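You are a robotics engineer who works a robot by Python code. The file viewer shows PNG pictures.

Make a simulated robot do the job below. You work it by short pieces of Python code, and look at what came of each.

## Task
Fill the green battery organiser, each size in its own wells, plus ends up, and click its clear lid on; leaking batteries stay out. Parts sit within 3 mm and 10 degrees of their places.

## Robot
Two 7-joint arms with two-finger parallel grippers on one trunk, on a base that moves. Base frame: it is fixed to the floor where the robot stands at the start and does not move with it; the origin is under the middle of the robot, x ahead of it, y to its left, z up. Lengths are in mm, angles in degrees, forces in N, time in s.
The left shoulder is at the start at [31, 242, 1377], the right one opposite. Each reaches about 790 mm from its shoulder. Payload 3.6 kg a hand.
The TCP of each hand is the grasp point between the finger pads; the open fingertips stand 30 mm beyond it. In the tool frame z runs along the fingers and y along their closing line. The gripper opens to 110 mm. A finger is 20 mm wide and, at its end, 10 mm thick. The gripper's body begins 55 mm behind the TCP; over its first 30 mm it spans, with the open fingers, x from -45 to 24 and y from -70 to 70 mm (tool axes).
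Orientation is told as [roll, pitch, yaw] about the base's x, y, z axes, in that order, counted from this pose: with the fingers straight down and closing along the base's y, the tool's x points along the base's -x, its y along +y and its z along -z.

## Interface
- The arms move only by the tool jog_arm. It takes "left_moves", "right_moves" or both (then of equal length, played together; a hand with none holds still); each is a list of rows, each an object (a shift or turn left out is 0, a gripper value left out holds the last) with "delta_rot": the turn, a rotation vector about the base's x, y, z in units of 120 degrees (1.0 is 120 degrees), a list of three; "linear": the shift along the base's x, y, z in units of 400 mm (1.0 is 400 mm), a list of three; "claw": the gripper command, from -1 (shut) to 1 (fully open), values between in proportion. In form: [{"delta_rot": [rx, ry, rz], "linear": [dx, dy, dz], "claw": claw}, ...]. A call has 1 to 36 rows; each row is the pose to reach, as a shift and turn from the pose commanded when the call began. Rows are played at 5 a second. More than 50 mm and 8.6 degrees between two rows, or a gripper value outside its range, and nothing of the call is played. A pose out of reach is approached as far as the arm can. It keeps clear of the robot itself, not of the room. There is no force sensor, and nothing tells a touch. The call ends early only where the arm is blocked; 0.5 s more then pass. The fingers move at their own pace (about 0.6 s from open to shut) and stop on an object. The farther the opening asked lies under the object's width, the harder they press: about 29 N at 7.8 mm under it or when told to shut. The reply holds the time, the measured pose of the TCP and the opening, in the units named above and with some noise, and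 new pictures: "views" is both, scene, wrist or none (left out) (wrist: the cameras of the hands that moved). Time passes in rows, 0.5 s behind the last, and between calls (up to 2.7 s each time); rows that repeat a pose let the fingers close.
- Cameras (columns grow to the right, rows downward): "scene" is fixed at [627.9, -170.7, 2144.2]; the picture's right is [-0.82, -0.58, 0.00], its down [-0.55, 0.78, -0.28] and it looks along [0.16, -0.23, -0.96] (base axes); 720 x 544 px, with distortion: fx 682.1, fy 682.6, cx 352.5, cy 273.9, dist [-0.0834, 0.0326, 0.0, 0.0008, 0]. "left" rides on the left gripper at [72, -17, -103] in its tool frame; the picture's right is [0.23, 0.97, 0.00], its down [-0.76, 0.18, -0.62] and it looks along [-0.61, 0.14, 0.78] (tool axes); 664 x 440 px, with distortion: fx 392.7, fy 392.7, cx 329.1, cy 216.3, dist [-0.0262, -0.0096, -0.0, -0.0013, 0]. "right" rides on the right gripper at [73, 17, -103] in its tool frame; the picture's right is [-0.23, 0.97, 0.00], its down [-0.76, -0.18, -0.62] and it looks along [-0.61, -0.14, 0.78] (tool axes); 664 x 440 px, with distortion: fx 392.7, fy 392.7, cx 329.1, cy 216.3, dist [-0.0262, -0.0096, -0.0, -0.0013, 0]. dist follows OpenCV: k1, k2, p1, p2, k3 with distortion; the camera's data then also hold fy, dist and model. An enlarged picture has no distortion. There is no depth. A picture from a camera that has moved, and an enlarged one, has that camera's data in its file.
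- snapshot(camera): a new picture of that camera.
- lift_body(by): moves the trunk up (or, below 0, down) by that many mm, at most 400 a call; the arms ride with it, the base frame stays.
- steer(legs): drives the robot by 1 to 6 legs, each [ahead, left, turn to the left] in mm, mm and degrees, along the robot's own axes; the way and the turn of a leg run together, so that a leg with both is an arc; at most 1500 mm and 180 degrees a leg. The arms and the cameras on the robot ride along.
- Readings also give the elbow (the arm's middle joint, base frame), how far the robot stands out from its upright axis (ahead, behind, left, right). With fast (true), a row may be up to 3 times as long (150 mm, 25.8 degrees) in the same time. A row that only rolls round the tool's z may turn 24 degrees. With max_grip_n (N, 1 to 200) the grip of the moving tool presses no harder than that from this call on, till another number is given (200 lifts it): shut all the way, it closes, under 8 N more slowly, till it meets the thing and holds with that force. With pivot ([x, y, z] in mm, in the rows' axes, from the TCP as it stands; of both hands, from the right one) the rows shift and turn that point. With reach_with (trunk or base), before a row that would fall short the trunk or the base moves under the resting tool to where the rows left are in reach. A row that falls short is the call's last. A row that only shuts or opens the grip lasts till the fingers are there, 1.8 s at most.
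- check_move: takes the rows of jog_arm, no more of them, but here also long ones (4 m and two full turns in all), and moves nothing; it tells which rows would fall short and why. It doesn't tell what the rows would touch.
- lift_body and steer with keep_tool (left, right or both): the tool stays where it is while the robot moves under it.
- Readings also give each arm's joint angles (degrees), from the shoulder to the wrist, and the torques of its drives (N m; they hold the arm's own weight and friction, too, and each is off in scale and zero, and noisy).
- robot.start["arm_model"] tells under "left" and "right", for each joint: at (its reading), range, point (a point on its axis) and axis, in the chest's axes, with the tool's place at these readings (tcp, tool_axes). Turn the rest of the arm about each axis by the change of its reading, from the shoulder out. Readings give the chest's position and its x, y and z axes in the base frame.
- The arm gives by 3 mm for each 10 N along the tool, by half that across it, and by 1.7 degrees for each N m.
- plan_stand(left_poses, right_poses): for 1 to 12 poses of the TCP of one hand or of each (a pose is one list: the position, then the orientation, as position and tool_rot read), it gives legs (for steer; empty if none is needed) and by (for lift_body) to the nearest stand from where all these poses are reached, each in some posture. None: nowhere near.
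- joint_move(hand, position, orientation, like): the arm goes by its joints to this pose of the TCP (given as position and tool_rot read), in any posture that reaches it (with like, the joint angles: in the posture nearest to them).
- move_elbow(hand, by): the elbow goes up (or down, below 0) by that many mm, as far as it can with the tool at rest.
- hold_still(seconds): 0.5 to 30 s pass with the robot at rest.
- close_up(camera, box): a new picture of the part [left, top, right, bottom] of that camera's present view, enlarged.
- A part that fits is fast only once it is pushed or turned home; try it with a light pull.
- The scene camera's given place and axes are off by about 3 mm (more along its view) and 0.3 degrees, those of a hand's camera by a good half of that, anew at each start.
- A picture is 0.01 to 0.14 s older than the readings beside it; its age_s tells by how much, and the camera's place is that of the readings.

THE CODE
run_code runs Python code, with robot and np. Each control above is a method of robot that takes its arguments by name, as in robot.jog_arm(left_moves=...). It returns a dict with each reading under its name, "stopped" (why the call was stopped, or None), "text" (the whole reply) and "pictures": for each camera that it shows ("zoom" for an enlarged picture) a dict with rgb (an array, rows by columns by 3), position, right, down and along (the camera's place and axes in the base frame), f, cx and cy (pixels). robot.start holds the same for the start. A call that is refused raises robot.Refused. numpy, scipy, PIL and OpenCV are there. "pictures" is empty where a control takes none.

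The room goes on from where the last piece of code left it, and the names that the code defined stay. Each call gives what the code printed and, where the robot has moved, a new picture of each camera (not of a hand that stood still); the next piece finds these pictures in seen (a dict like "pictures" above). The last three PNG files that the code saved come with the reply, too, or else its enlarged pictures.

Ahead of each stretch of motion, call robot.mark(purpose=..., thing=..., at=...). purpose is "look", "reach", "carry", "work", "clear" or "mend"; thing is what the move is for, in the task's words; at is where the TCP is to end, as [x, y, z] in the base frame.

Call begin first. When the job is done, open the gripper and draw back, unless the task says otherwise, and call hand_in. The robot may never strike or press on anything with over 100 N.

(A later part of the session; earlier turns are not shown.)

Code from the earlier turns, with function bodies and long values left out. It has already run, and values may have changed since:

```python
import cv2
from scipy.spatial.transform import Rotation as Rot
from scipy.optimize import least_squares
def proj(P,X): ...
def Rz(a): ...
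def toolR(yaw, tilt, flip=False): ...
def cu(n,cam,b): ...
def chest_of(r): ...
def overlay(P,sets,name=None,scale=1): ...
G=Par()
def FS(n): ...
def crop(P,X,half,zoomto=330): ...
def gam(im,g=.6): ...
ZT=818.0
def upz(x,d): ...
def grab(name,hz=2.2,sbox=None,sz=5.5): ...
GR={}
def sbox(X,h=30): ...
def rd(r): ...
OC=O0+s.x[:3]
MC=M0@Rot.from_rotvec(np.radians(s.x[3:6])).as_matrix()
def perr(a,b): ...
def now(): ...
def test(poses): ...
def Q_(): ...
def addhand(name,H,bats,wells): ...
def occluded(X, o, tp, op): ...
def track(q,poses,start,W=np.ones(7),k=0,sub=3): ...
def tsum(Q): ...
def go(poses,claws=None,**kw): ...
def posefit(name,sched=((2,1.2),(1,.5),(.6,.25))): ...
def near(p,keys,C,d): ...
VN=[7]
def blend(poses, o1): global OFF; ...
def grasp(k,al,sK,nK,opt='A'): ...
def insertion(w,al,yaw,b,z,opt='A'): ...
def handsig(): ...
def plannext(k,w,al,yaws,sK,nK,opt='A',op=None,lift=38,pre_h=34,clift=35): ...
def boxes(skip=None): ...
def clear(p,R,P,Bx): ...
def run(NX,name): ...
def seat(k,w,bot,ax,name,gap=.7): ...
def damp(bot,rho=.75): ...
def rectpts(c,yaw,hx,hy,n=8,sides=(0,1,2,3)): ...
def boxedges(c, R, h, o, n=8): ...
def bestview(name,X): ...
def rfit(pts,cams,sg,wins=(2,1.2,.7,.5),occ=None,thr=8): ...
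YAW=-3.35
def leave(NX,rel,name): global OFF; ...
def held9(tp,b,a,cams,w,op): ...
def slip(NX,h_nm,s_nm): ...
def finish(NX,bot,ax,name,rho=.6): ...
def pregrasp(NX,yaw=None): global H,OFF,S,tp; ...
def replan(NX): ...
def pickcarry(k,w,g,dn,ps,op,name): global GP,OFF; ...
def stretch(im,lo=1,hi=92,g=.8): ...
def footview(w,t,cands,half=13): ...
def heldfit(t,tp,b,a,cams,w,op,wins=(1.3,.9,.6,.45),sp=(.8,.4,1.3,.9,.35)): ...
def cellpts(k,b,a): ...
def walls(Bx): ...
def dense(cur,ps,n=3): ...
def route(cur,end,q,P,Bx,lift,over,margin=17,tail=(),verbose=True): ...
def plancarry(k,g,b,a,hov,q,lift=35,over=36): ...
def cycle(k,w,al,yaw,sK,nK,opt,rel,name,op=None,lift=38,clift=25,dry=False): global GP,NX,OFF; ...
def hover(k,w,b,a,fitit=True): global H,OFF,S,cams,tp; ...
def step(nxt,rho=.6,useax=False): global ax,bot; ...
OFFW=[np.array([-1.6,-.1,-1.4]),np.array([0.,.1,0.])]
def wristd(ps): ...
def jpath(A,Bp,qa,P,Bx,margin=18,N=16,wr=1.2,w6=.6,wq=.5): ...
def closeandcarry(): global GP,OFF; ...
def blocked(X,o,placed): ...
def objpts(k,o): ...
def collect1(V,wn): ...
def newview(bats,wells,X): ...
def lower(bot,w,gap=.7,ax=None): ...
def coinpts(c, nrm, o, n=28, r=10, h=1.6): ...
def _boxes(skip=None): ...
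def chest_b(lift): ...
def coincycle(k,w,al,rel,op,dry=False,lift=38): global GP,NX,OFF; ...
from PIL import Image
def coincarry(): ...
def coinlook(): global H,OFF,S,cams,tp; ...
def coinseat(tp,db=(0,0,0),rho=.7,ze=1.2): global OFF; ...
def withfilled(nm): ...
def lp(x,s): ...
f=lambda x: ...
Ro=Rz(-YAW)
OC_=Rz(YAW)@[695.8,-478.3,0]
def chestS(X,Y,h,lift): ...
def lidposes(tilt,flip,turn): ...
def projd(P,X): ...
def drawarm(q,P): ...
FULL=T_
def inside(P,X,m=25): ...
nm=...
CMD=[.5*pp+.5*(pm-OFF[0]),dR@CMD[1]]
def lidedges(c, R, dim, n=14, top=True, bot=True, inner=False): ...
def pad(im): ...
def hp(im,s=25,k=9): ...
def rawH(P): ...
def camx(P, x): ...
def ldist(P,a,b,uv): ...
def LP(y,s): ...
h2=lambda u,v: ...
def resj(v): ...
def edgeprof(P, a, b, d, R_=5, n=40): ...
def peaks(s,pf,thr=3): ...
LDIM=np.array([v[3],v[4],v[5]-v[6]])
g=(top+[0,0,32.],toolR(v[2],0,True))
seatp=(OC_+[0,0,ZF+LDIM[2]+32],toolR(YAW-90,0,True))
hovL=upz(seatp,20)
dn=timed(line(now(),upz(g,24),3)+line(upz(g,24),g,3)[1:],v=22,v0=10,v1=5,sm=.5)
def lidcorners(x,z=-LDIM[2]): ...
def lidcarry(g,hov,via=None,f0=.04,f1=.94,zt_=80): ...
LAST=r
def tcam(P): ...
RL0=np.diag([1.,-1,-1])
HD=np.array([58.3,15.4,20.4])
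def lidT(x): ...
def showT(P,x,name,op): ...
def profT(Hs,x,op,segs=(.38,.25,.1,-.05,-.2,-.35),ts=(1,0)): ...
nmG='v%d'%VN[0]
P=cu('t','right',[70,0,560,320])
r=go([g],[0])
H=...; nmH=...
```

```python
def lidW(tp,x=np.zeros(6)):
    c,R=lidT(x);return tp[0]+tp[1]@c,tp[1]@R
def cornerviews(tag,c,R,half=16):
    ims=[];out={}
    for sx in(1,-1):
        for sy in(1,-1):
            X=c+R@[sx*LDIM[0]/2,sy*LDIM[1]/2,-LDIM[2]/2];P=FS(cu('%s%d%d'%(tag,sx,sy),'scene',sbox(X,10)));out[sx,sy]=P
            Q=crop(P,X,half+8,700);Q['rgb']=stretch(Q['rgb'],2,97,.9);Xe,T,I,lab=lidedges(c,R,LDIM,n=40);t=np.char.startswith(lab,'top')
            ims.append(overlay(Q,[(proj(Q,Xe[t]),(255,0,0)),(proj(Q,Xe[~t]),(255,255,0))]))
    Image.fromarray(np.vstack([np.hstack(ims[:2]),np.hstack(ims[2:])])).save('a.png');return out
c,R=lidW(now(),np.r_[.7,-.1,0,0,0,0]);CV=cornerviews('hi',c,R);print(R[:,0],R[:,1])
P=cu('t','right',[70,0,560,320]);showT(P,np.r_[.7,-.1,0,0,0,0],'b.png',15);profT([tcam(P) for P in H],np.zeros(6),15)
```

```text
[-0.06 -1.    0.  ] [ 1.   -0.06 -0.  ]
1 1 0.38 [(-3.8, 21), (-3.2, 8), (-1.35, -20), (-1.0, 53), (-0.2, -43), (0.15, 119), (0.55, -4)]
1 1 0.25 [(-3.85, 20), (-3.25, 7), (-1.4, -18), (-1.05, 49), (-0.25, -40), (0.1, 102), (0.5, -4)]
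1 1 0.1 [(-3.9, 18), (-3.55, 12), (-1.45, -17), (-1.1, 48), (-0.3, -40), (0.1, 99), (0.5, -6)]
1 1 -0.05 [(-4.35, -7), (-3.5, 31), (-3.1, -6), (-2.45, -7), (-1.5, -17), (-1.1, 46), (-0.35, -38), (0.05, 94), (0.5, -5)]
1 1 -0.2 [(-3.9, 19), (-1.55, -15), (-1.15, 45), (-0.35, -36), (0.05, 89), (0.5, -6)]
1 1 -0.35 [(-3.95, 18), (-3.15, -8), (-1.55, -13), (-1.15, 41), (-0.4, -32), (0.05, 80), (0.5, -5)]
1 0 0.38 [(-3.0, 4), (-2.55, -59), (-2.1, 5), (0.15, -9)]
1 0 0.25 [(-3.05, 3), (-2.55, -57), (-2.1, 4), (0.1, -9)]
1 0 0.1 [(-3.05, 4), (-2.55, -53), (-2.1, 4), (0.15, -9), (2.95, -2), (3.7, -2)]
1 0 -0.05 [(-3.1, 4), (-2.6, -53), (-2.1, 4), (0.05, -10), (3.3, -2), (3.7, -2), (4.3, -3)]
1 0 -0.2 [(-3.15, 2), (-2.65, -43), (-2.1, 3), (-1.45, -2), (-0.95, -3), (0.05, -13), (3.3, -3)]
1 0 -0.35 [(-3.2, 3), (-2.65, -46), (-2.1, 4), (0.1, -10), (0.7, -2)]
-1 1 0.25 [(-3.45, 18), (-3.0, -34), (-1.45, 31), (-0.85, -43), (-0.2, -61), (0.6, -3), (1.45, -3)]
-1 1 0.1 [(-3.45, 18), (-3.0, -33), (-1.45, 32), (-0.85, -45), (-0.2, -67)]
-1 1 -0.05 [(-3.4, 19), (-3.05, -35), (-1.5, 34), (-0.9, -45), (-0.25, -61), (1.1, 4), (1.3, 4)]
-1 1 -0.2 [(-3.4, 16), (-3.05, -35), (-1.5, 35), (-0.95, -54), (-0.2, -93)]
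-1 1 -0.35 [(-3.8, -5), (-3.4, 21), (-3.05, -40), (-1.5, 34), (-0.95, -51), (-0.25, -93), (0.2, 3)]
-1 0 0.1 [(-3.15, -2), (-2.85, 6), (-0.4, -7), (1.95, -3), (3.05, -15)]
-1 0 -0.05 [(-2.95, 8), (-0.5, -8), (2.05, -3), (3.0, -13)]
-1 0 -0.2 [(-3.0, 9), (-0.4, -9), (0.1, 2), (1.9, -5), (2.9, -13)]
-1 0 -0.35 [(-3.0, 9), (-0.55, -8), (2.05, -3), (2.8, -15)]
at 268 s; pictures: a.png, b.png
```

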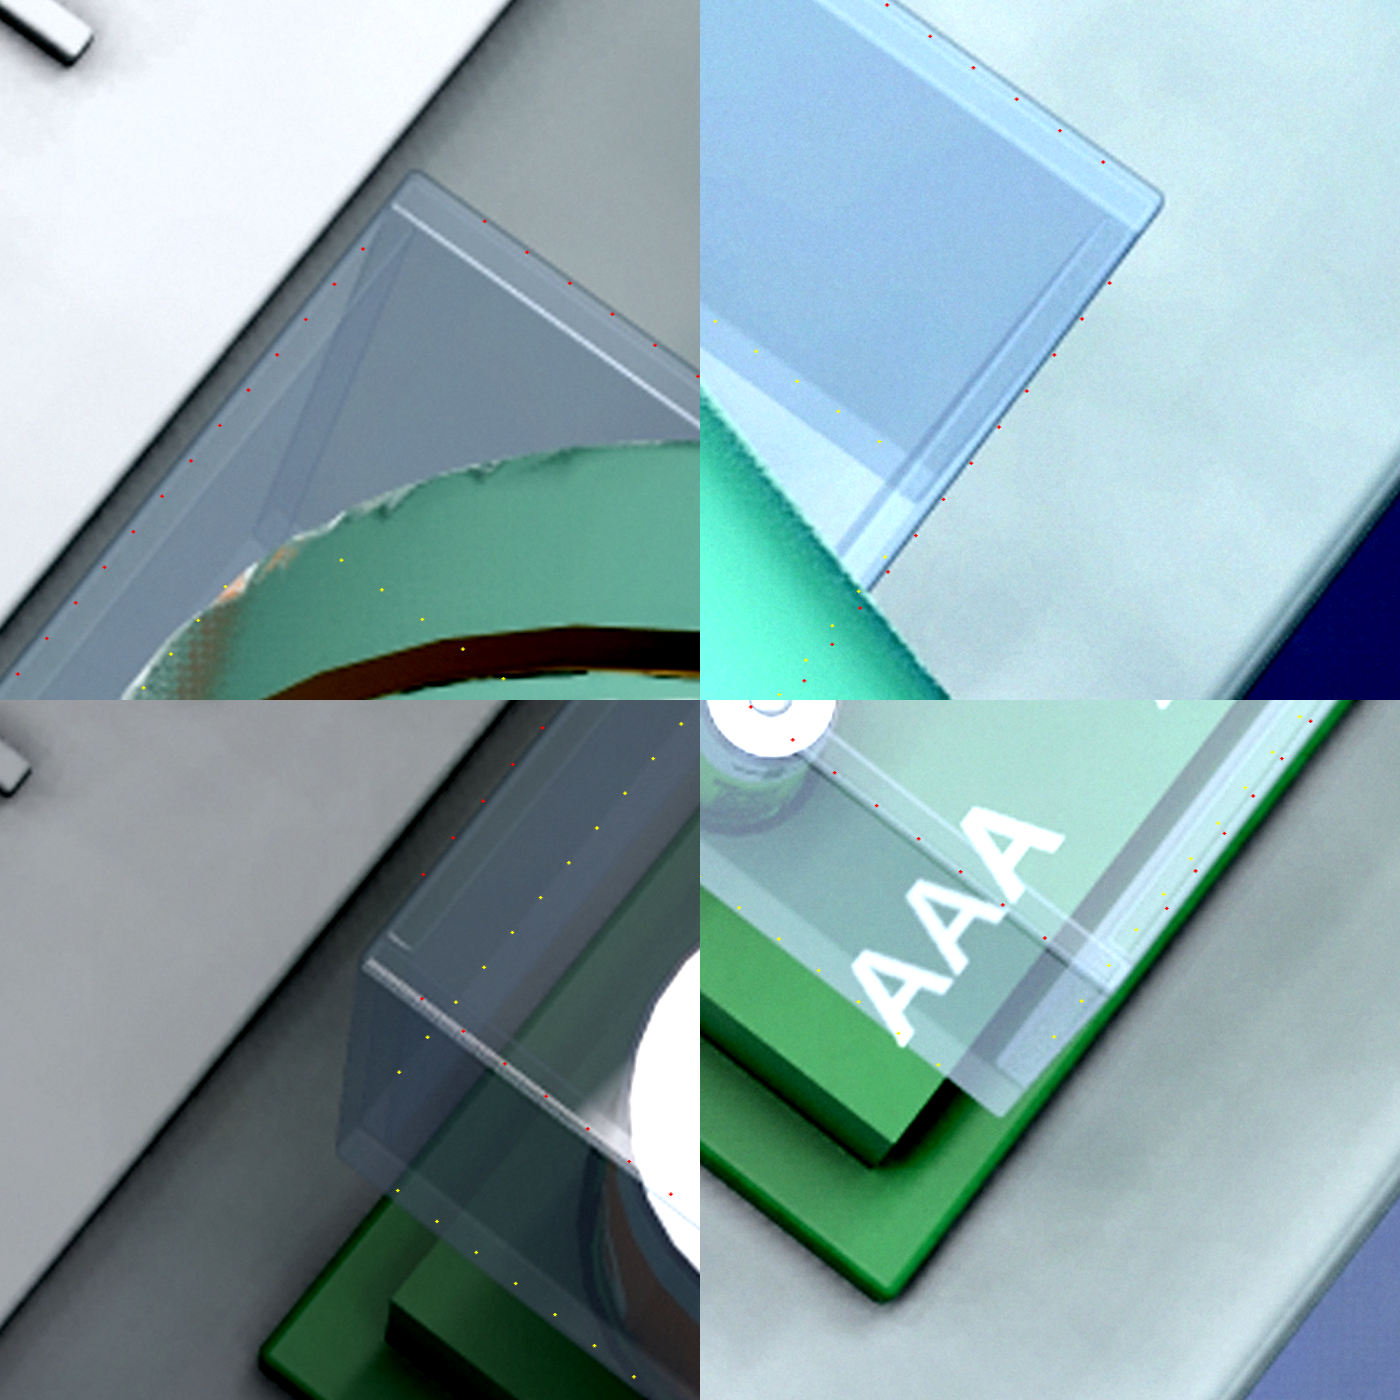

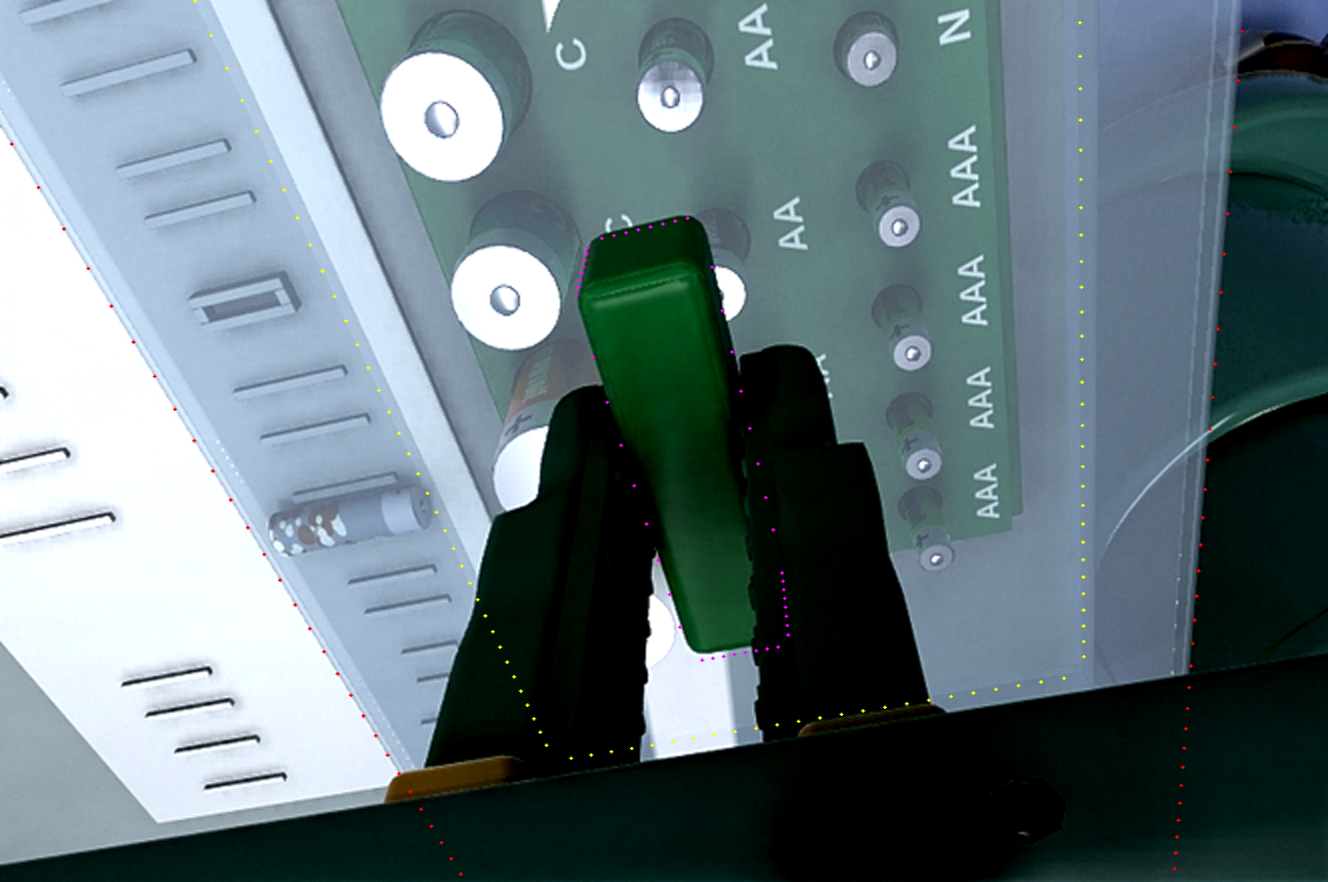

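```python
def cornerfit(CV,c,R,ob,half=16,sg=(2,2,.8,.2,.25,.5)):
    Qs={k:crop(P,c+R@[k[0]*LDIM[0]/2,k[1]*LDIM[1]/2,-LDIM[2]/2],half+8,700) for k,P in CV.items()}
    pose=lambda x:(c+x[:3],Rot.from_rotvec(np.radians(x[3:6])).as_matrix()@R)
    def res(x):
        c1,R1=pose(x);return np.r_[np.concatenate([(proj(Qs[sx,sy],c1+R1@[sx*LDIM[0]/2,sy*LDIM[1]/2,(t-1)*LDIM[2]])[0]-uv)/14.6/.2 for (sx,sy,t),uv in ob.items()]),x/np.array(sg)]
    s=least_squares(res,np.zeros(6));c1,R1=pose(s.x);print('x',s.x,'res',s.fun.round(1));report(c1,R1);return c1,R1
def report(c1,R1):
    print('rim centre - block centre',Ro@(c1-R1[:,2]*LDIM[2]-OC_-[0,0,ZT]),'turn from level/aligned (deg, organiser frame)',Ro@np.degrees(Rot.from_matrix(R1@Rz(YAW-90).T).as_rotvec()))
c1,R1=cornerfit(CV,c,R,{(1,1,1):(412,167),(1,-1,1):(467,198),(-1,1,1):(362,265),(-1,1,0):(335,452),(-1,-1,1):(410,292),(-1,-1,0):(301,419)})
addhand(nmH,H,[],[]);withfilled(nmH);tp=posefit(nmH)
for x in(np.r_[.7,.2,0,0,0,0],): report(*lidW(tp,x))
print(LAST['right_position'],LAST['right_tool_rot'],now()[0])
# block outline from the unhidden pictures
for nm_,(sx,sy) in {'near':(-1,0),'far':(1,0),'left':(0,1),'right':(0,-1)}.items():
  for s0 in(-.9,-.3,.3,.8):
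    d=Rz(YAW)@[sx,sy,0];e=Rz(YAW)@[abs(sy),abs(sx),0];hw=70 if sx else 130;hl=130 if sx else 70
    a=OC_+[0,0,ZT]+d*hw+e*hl*s0;b=a+e*8;P=max([FS(P) for P in FULL],key=lambda P:min(inside(P,a),inside(P,b)));s_,pf=edgeprof(P,a,b,d,2.5)
    if pf is not None: print(nm_,s0,peaks(s_,pf,4))
```

```text
x [-0.01  0.64  1.57 -0.16 -0.11  0.23] res [ 0.1  1.1 -1.1  0.6 -0.9 -1.   1.1  0.3  0.7  0.5  0.3 -1.5 -0.   0.3  2.  -0.8 -0.4  0.5]
rim centre - block centre [ 0.19 -0.23 61.57] turn from level/aligned (deg, organiser frame) [-0.15 -0.12  0.23]
v69 n 288 med 0.09 corr [ 0.04  0.03 -0.03  0.08  0.1  -1.06] sd [0.37 0.37 0.22] ['AA2', 'AA3', 'AAA0', 'AAA1', 'AAA2', 'AAA3', 'C0', 'C1', 'N0']
true-cmd [-0.93  1.   -0.21] [0.09 0.23 0.18]
rim centre - block centre [ 0.16  0.58 61.19] turn from level/aligned (deg, organiser frame) [0.08 0.14 0.18]
[668.2, -516.6, 980.1] [0.1, -0.1, 86.8] [ 666.66 -518.14  979.82]
near -0.9 [(-0.85, 8), (-0.15, -118), (0.6, 23), (1.65, 19)]
near -0.3 [(-0.75, 7), (-0.05, -122), (0.65, 22), (1.5, 18)]
near 0.3 [(-0.75, 8), (-0.1, -124), (0.65, 22), (1.75, 18)]
near 0.8 [(-0.75, 7), (-0.1, -122), (0.6, 18), (2.15, 17)]
far -0.9 [(0.3, -23), (1.05, 5)]
far -0.3 [(0.3, -23)]
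far 0.3 [(-0.75, -129)]
far 0.8 [(-2.3, -18), (0.3, -8)]
left -0.9 [(-1.05, 5), (-0.4, -66), (1.45, -16), (2.2, 37)]
left -0.3 [(-1.0, 4), (-0.3, -74), (1.55, -12), (2.25, 42)]
left 0.3 [(-1.0, 5), (-0.3, -73), (1.55, -13), (2.25, 40)]
left 0.8 [(-0.35, -53), (1.5, -12), (2.25, 45)]
right -0.9 [(0.75, -56), (1.45, 72)]
right -0.3 [(0.75, -59), (1.45, 49)]
right 0.3 [(0.7, -58), (1.4, 92), (2.05, -4)]
right 0.8 [(0.65, -20), (1.4, 34)]
at 268 s; pictures: none, as the robot has not moved
```

```python
OC_=Rz(YAW)@[695.9,-478.65,0];XL=np.r_[1.0,.2,0,0,0,0]
o_=perr(tp,CMD);OFF=[.6*o_[0]+.4*OFFW[0],np.array([0,.1,.2])]
def lidpose(h):
    # tool pose that puts the rim h above the block's top
    R=toolR(YAW-90,0,True);c,_=lidT(XL);return (OC_+[0,0,ZT+h+LDIM[2]]-R@c,R)
rows=[lidpose(h) for h in(56,44,29,16,8,4,3)]
robot.mark(purpose='carry',thing='clear lid onto the organiser',at=rows[-1][0].tolist())
go(rows)
def lidlook(tag):
    global tp,c,R,CV,H,nm
    VN[0]+=1;nm='v%d'%VN[0];H,S=grab(nm);addhand(nm,H,[],[]);withfilled(nm);tp=posefit(nm)
    c,R=lidW(tp,XL);report(c,R);CV=cornerviews(tag,c,R)
lidlook('lo')
```

```text
7 rows t 269.8 stop None err [-1.4   0.97 -0.3 ] [0.01 0.2  0.45] open 15.3 q [-46.  -2.  68. 101.  72. -97. -81.] chest z 1402.5
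v70 n 225 med 0.04 corr [ 0.01 -0.   -0.05 -0.28 -0.08 -0.34] sd [0.32 0.32 0.21] ['AA3', 'AAA0', 'AAA1', 'AAA2', 'AAA3', 'C0', 'C1', 'N0']
true-cmd [-1.34  1.05 -0.36] [0.01 0.19 0.45]
rim centre - block centre [-0.32  0.49  3.32] turn from level/aligned (deg, organiser frame) [0.01 0.09 0.25]
at 270 s; pictures: scene, right, a.png
```

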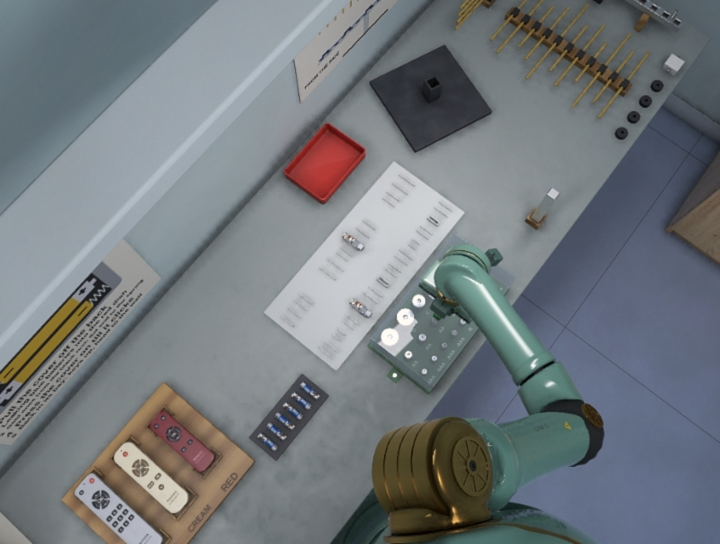

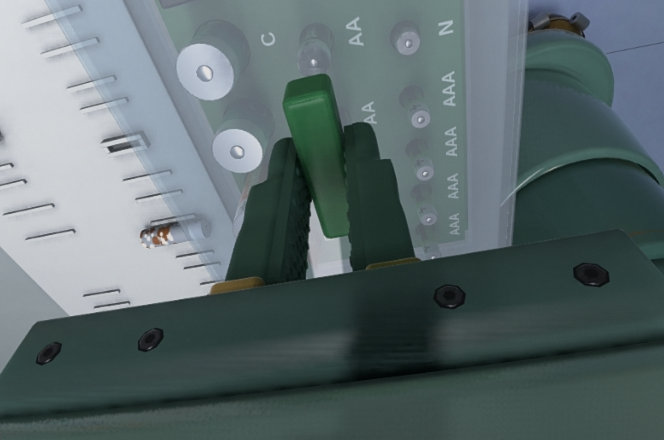

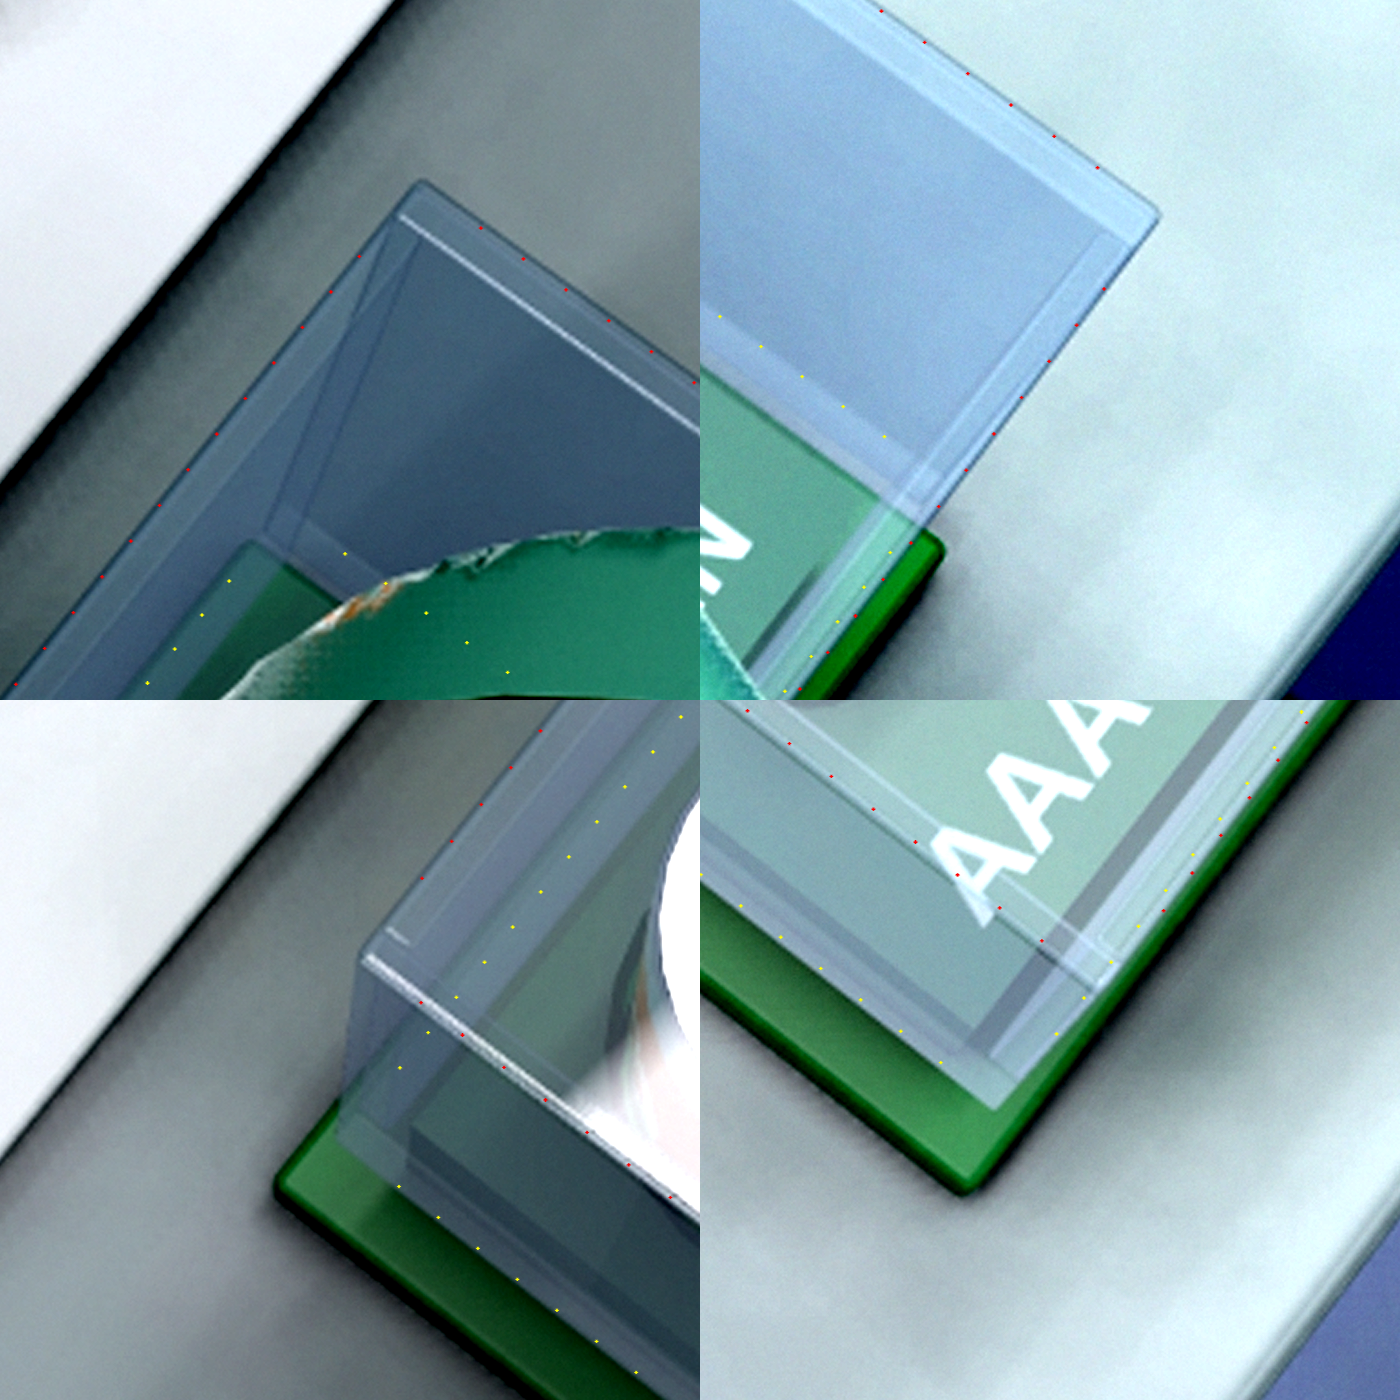

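```python
c1,R1=cornerfit(CV,c,R,{(1,1,1):(419,177),(1,-1,1):(463,213),(-1,1,1):(358,259),(-1,1,0):(335,439),(-1,-1,1):(403,293),(-1,-1,0):(295,412)},sg=(1,1,.4,.1,.1,.4))
o_=perr(tp,CMD);dyaw=np.degrees(Rot.from_matrix(R1@R.T).as_rotvec())[2];dc=(c1-R1[:,2]*LDIM[2])-(c-R[:,2]*LDIM[2]);print(dc,dyaw)
OFF=[.85*o_[0]+.15*OFFW[0]+.7*dc*[1,1,0],np.array([0,.15,o_[1][2]+.7*dyaw-.05])];print(OFF)
rows=[lidpose(h) for h in(2,0,-2.5,-5.5,-8)]
robot.mark(purpose='carry',thing='clear lid onto the organiser',at=rows[-1][0].tolist())
go(rows);lidlook('mid')
```

```text
x [-0.01  0.25  0.49 -0.06 -0.08 -0.01] res [-0.4  1.5 -0.8  0.5 -0.  -0.9  1.1  0.5 -0.5 -0.5  0.7 -1.  -0.   0.2  1.2 -0.6 -0.8 -0. ]
rim centre - block centre [-0.24  0.66  3.81] turn from level/aligned (deg, organiser frame) [-0.05  0.    0.24]
[0.09 0.17 0.49] -0.0055151735089115144
[array([-1.32,  1.  , -0.52]), array([0.  , 0.15, 0.39])]
5 rows t 271.1 stop None err [-2.62 -0.19 -1.43] [0.1  0.14 0.14] open 15.3 q [-45.  -2.  67.  99.  71. -95. -82.] chest z 1402.5
v71 n 181 med 0.03 corr [-0.06  0.01 -0.03 -0.09  0.65 -0.15] sd [0.31 0.31 0.22] ['AA3', 'AAA1', 'AAA2', 'AAA3', 'C0', 'C1', 'N0']
true-cmd [-2.26  0.82 -0.61] [0.16 0.14 0.15]
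rim centre - block centre [-0.92  0.05 -8.1 ] turn from level/aligned (deg, organiser frame) [ 0.16 -0.   -0.24]
at 271 s; pictures: scene, right, a.png
```

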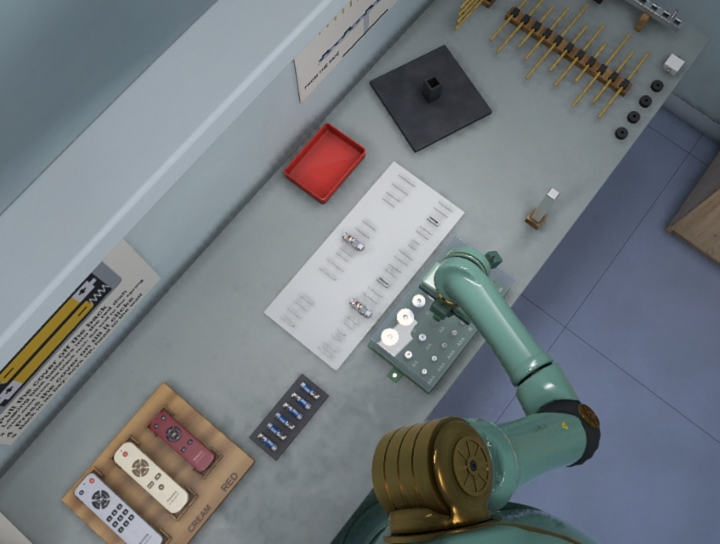

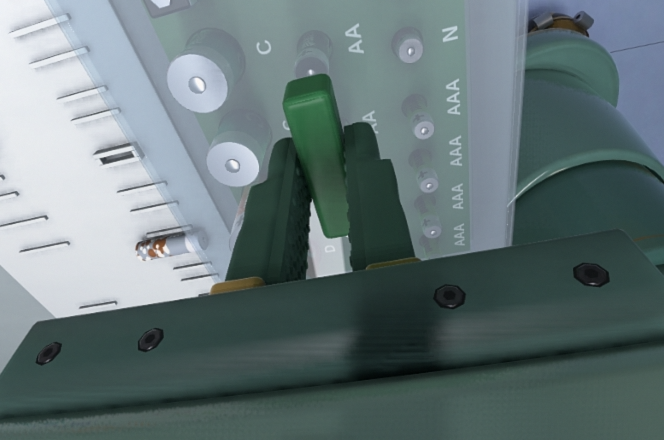

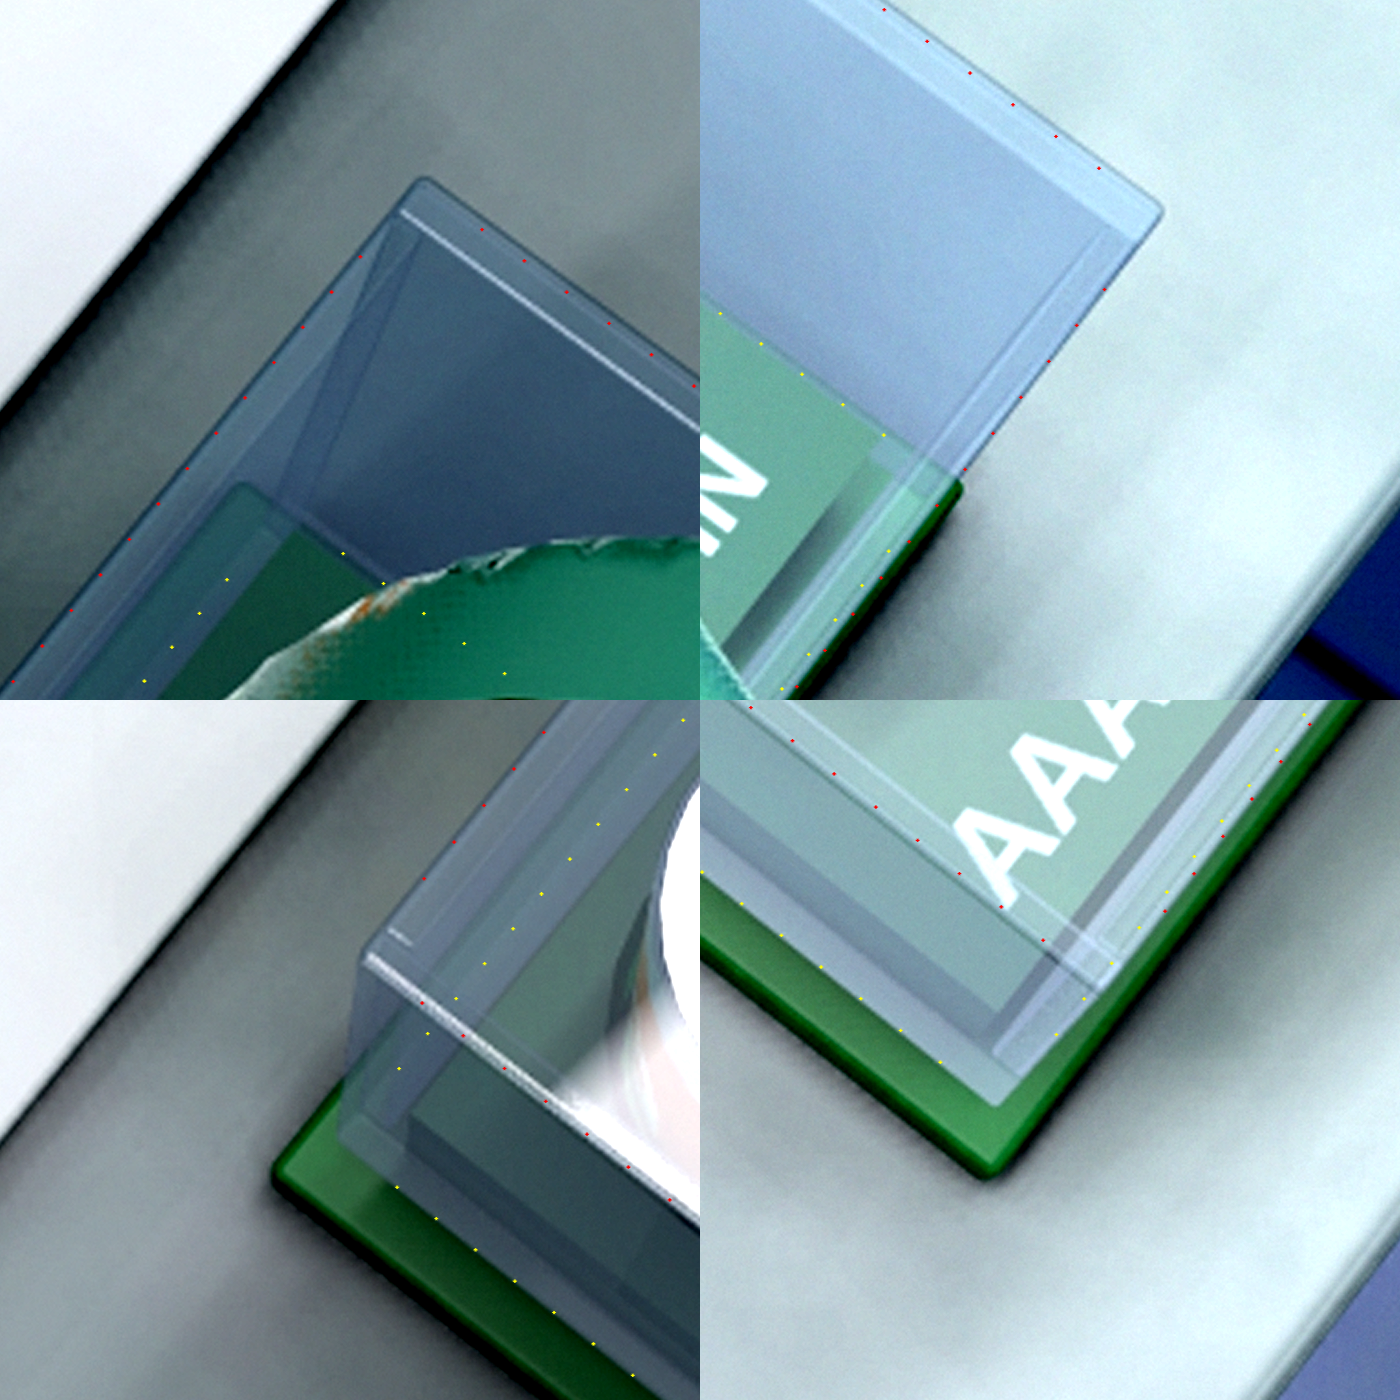

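```python
TQ0=np.array(LAST['right_joint torques']);Q0_=Q_()
o_=perr(tp,CMD);OFF=[.5*o_[0]+.5*OFF[0],np.array([0,.15,.27])];print(OFF)
rows=[lidpose(h) for h in(-11.5,-15,-18.5,-22,-25,-26.5)]
robot.mark(purpose='work',thing='press the clear lid home',at=lidpose(-16)[0].tolist())
try: go(rows)
except RuntimeError as e: print(e)
lidlook('pr');print(TQ0,LAST['right_joint torques'])
P=cu('t','right',[70,0,560,320]);showT(P,XL,'b.png',15);profT([tcam(P) for P in H],np.zeros(6),15,segs=(.25,-.05,-.35),ts=(1,))
```

```text
[array([-1.79,  0.91, -0.56]), array([0.  , 0.15, 0.27])]
6 rows t 272.5 stop None err [-1.59  0.12 11.12] [0.1  0.14 0.02] open 15.3 q [-44.  -1.  67.  96.  70. -93. -84.] chest z 1403.5
v72 n 157 med 0.03 corr [-0.02  0.03 -0.02  0.16  0.13  0.34] sd [0.31 0.31 0.25] ['AA3', 'AAA1', 'AAA2', 'AAA3', 'C0', 'C1', 'N0']
true-cmd [-1.83  0.7  11.  ] [0.09 0.18 0.11]
rim centre - block centre [ -0.09  -0.05 -14.94] turn from level/aligned (deg, organiser frame) [ 0.09  0.03 -0.16]
[-10.34   5.03   4.54   3.55  -0.06  -0.19   0.06] [-6.97, 0.7, -0.73, -1.16, -0.35, 0.48, -0.01]
1 1 0.25 [(-4.05, 18), (-3.45, 4), (-2.6, -3), (-2.35, -3), (-1.6, -19), (-1.25, 30), (-0.7, 7), (-0.4, -28), (-0.1, 88), (0.3, -3)]
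1 1 -0.05 [(-4.0, 13), (-3.3, -16), (-2.2, 13), (-1.6, -12), (-1.25, 33), (-0.45, -35), (-0.05, 72), (0.35, -6), (1.1, -4), (2.85, -5), (3.3, 3), (4.25, 3)]
1 1 -0.35 [(-4.0, 17), (-3.25, -12), (-2.7, -4), (-2.15, -15), (-1.6, -13), (-1.2, 26), (-0.5, -28), (-0.05, 56), (0.4, -3), (0.85, -3), (1.9, -3)]
-1 1 0.25 [(-3.35, 23), (-2.8, -17), (-1.85, -50), (-1.3, 33), (-0.7, -52), (-0.0, -94), (2.25, 6), (2.8, 4), (3.35, 14)]
-1 1 -0.05 [(-3.35, 21), (-2.9, -18), (-2.45, -9), (-1.75, -39), (-1.35, 31), (-0.75, -45), (-0.05, -65), (0.3, 3)]
-1 1 -0.35 [(-3.25, 20), (-2.9, -23), (-2.35, -8), (-1.7, -39), (-1.3, 20), (-0.8, -49), (-0.1, -89), (0.35, 3)]
at 273 s; pictures: scene, right, a.png, b.png
```

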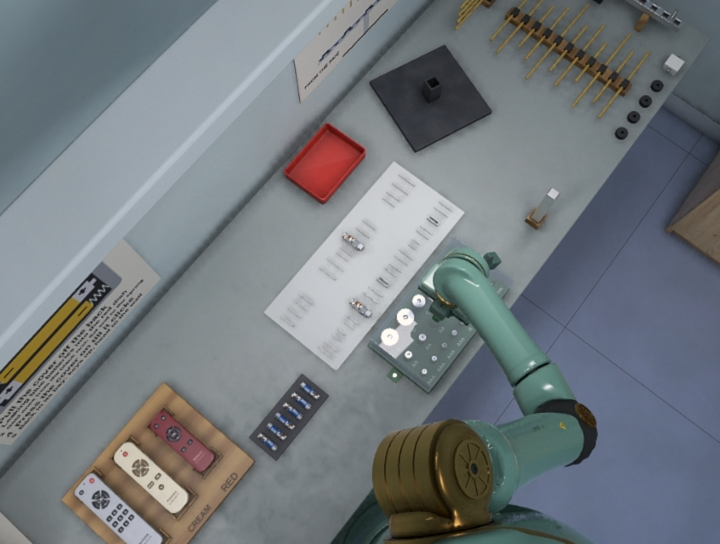

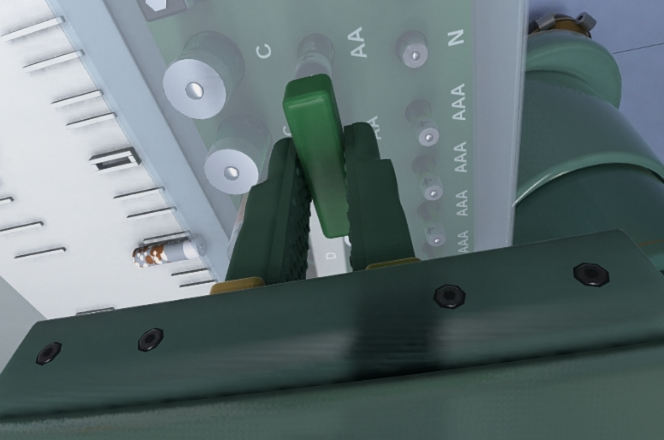

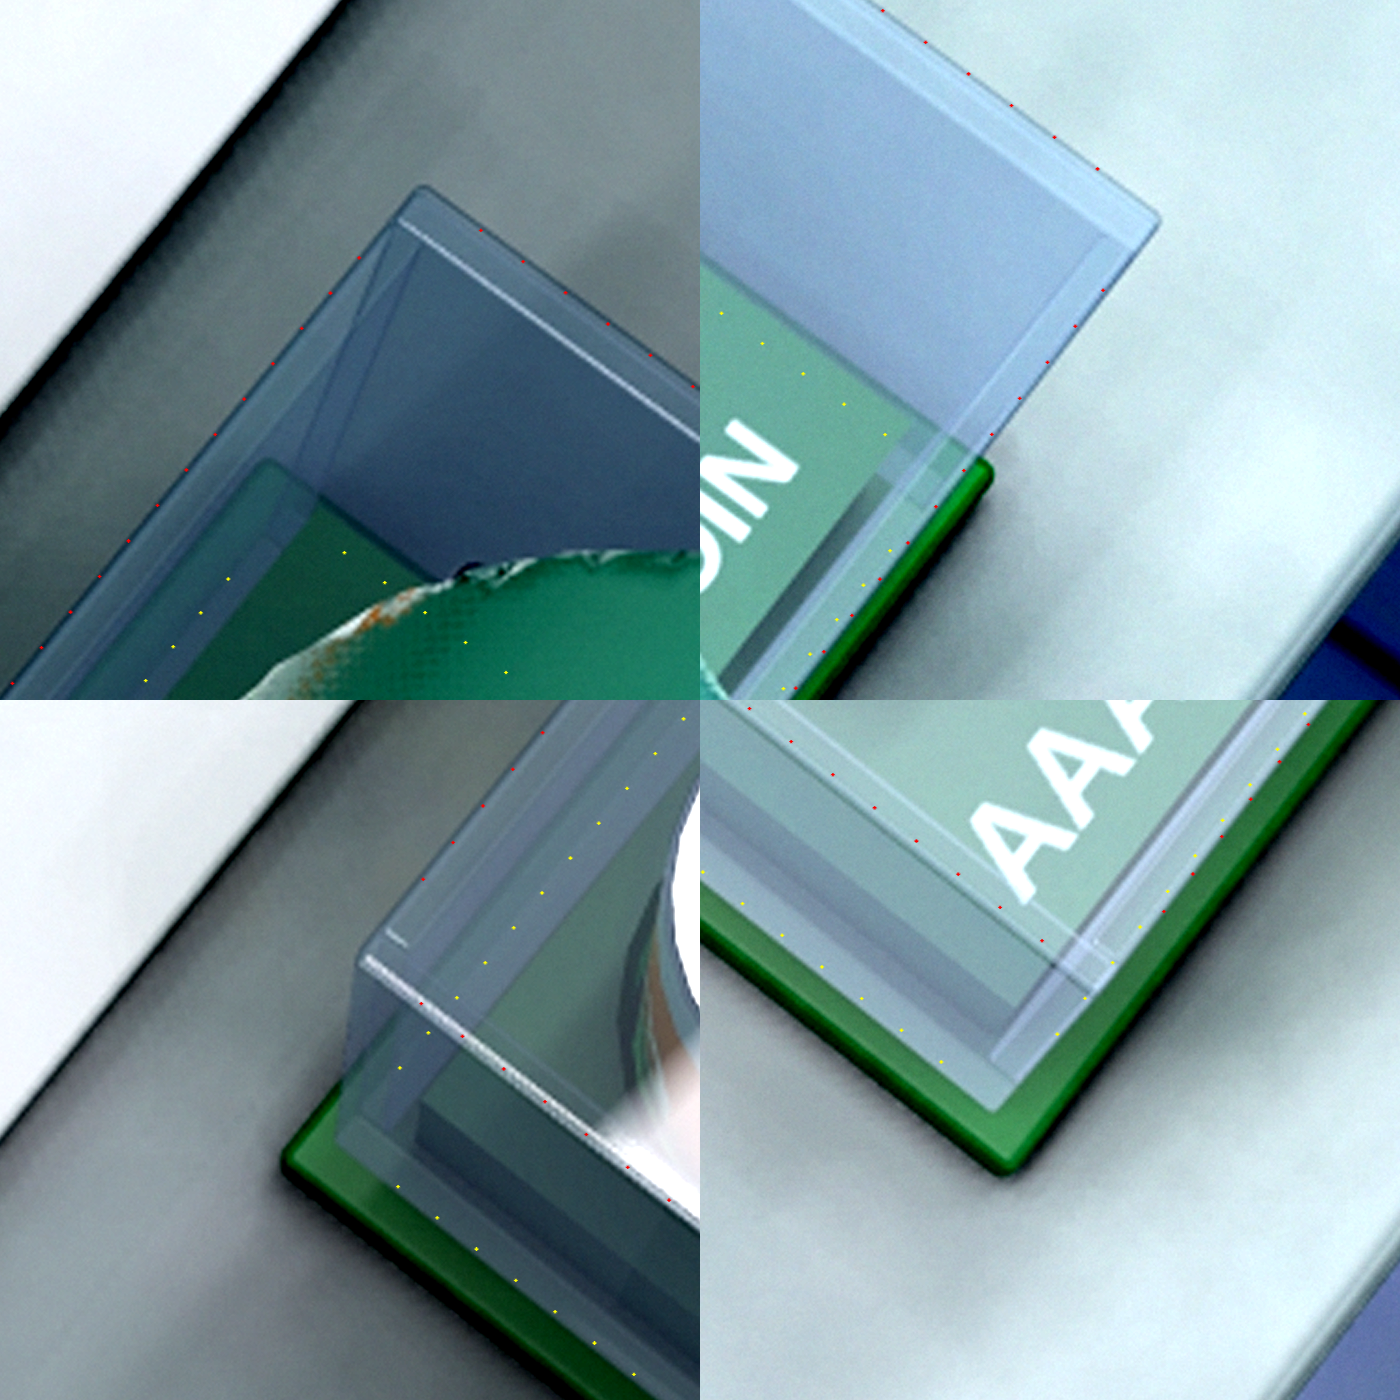

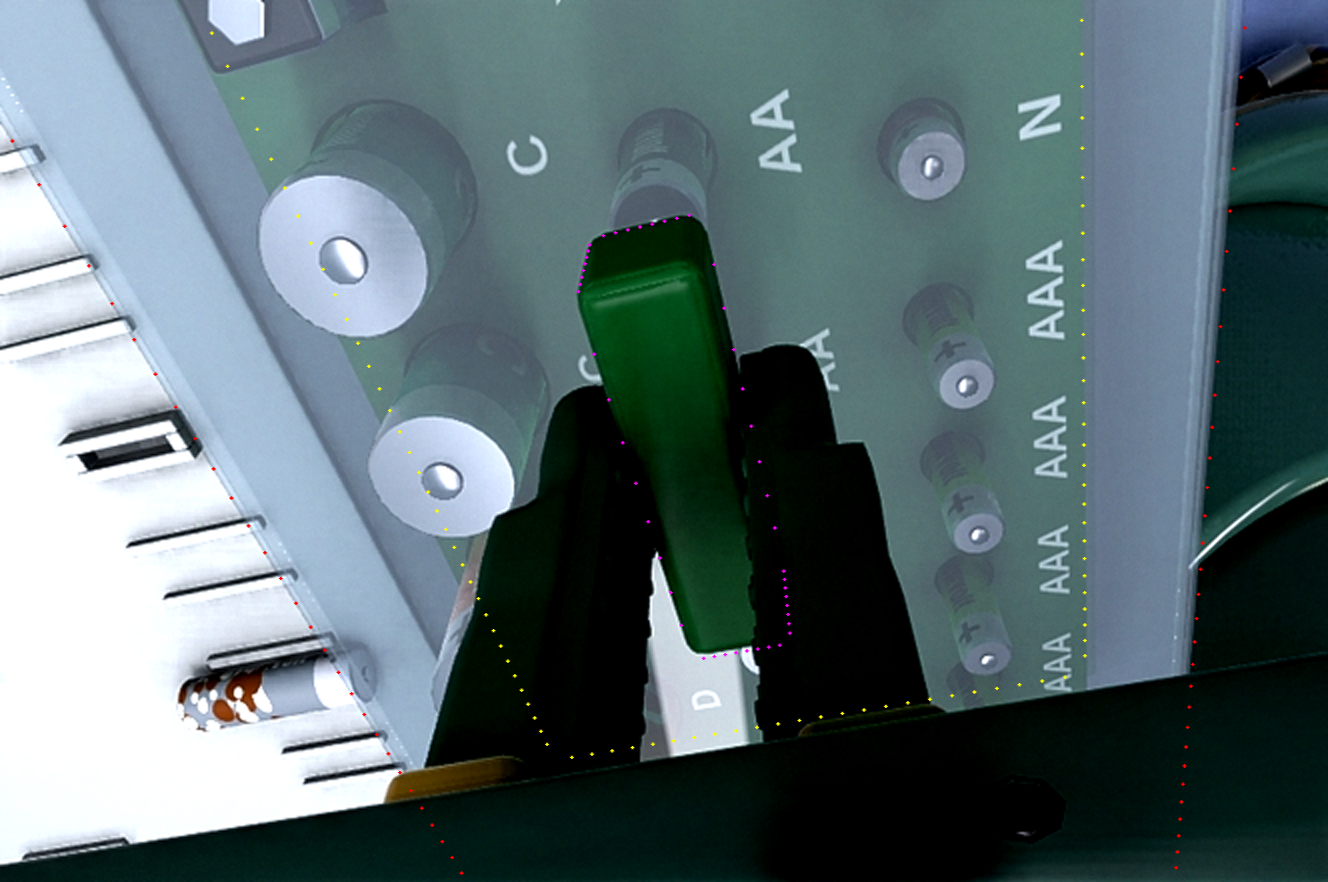

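```python
nmP=nm;tpP=tp;CVP=CV
rows=[lidpose(h) for h in(-23,-18.5,-15,-13.2,-12.2)]
robot.mark(purpose='work',thing='light pull on the clear lid',at=lidpose(-15)[0].tolist())
go(rows);lidlook('pull');print('tool moved since the press',tp[0]-tpP[0]);print(TQ0,LAST['right_joint torques'])
for k in CV:
    a,b=[cv2.cvtColor(x[k]['rgb'],cv2.COLOR_RGB2GRAY).astype(float) for x in(CVP,CV)];print(k,CV[k]['cx']-CVP[k]['cx'],CV[k]['cy']-CVP[k]['cy'])
a=GR[nmP]['full']['rgb'];b=GR[nm]['full']['rgb'];Image.fromarray(np.hstack([b,np.clip(np.abs(a.astype(int)-b)*4,0,255).astype(np.uint8)])).save('b.png')
```

```text
5 rows t 273.6 stop None err [-1.59  0.12 -3.18] [0.   0.15 0.02] open 15.3 q [-44.  -2.  67.  97.  70. -94. -84.] chest z 1403.1
v73 n 157 med 0.03 corr [-0.03  0.03 -0.02  0.17  0.16  0.31] sd [0.31 0.31 0.25] ['AA3', 'AAA1', 'AAA2', 'AAA3', 'C0', 'C1', 'N0']
true-cmd [-1.82  0.72 -3.25] [0.05 0.19 0.1 ]
rim centre - block centre [ -0.1   -0.11 -14.88] turn from level/aligned (deg, organiser frame) [ 0.05  0.04 -0.17]
tool moved since the press [0.01 0.02 0.05]
[-10.34   5.03   4.54   3.55  -0.06  -0.19   0.06] [-11.69, 6.82, 5.65, 4.81, 0.16, 0.04, 0.16]
(1, 1) 0.0 0.0
(1, -1) 0.0 0.0
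(-1, 1) 0.0 0.0
(-1, -1) 0.0 0.0
at 274 s; pictures: scene, a.png, b.png
```

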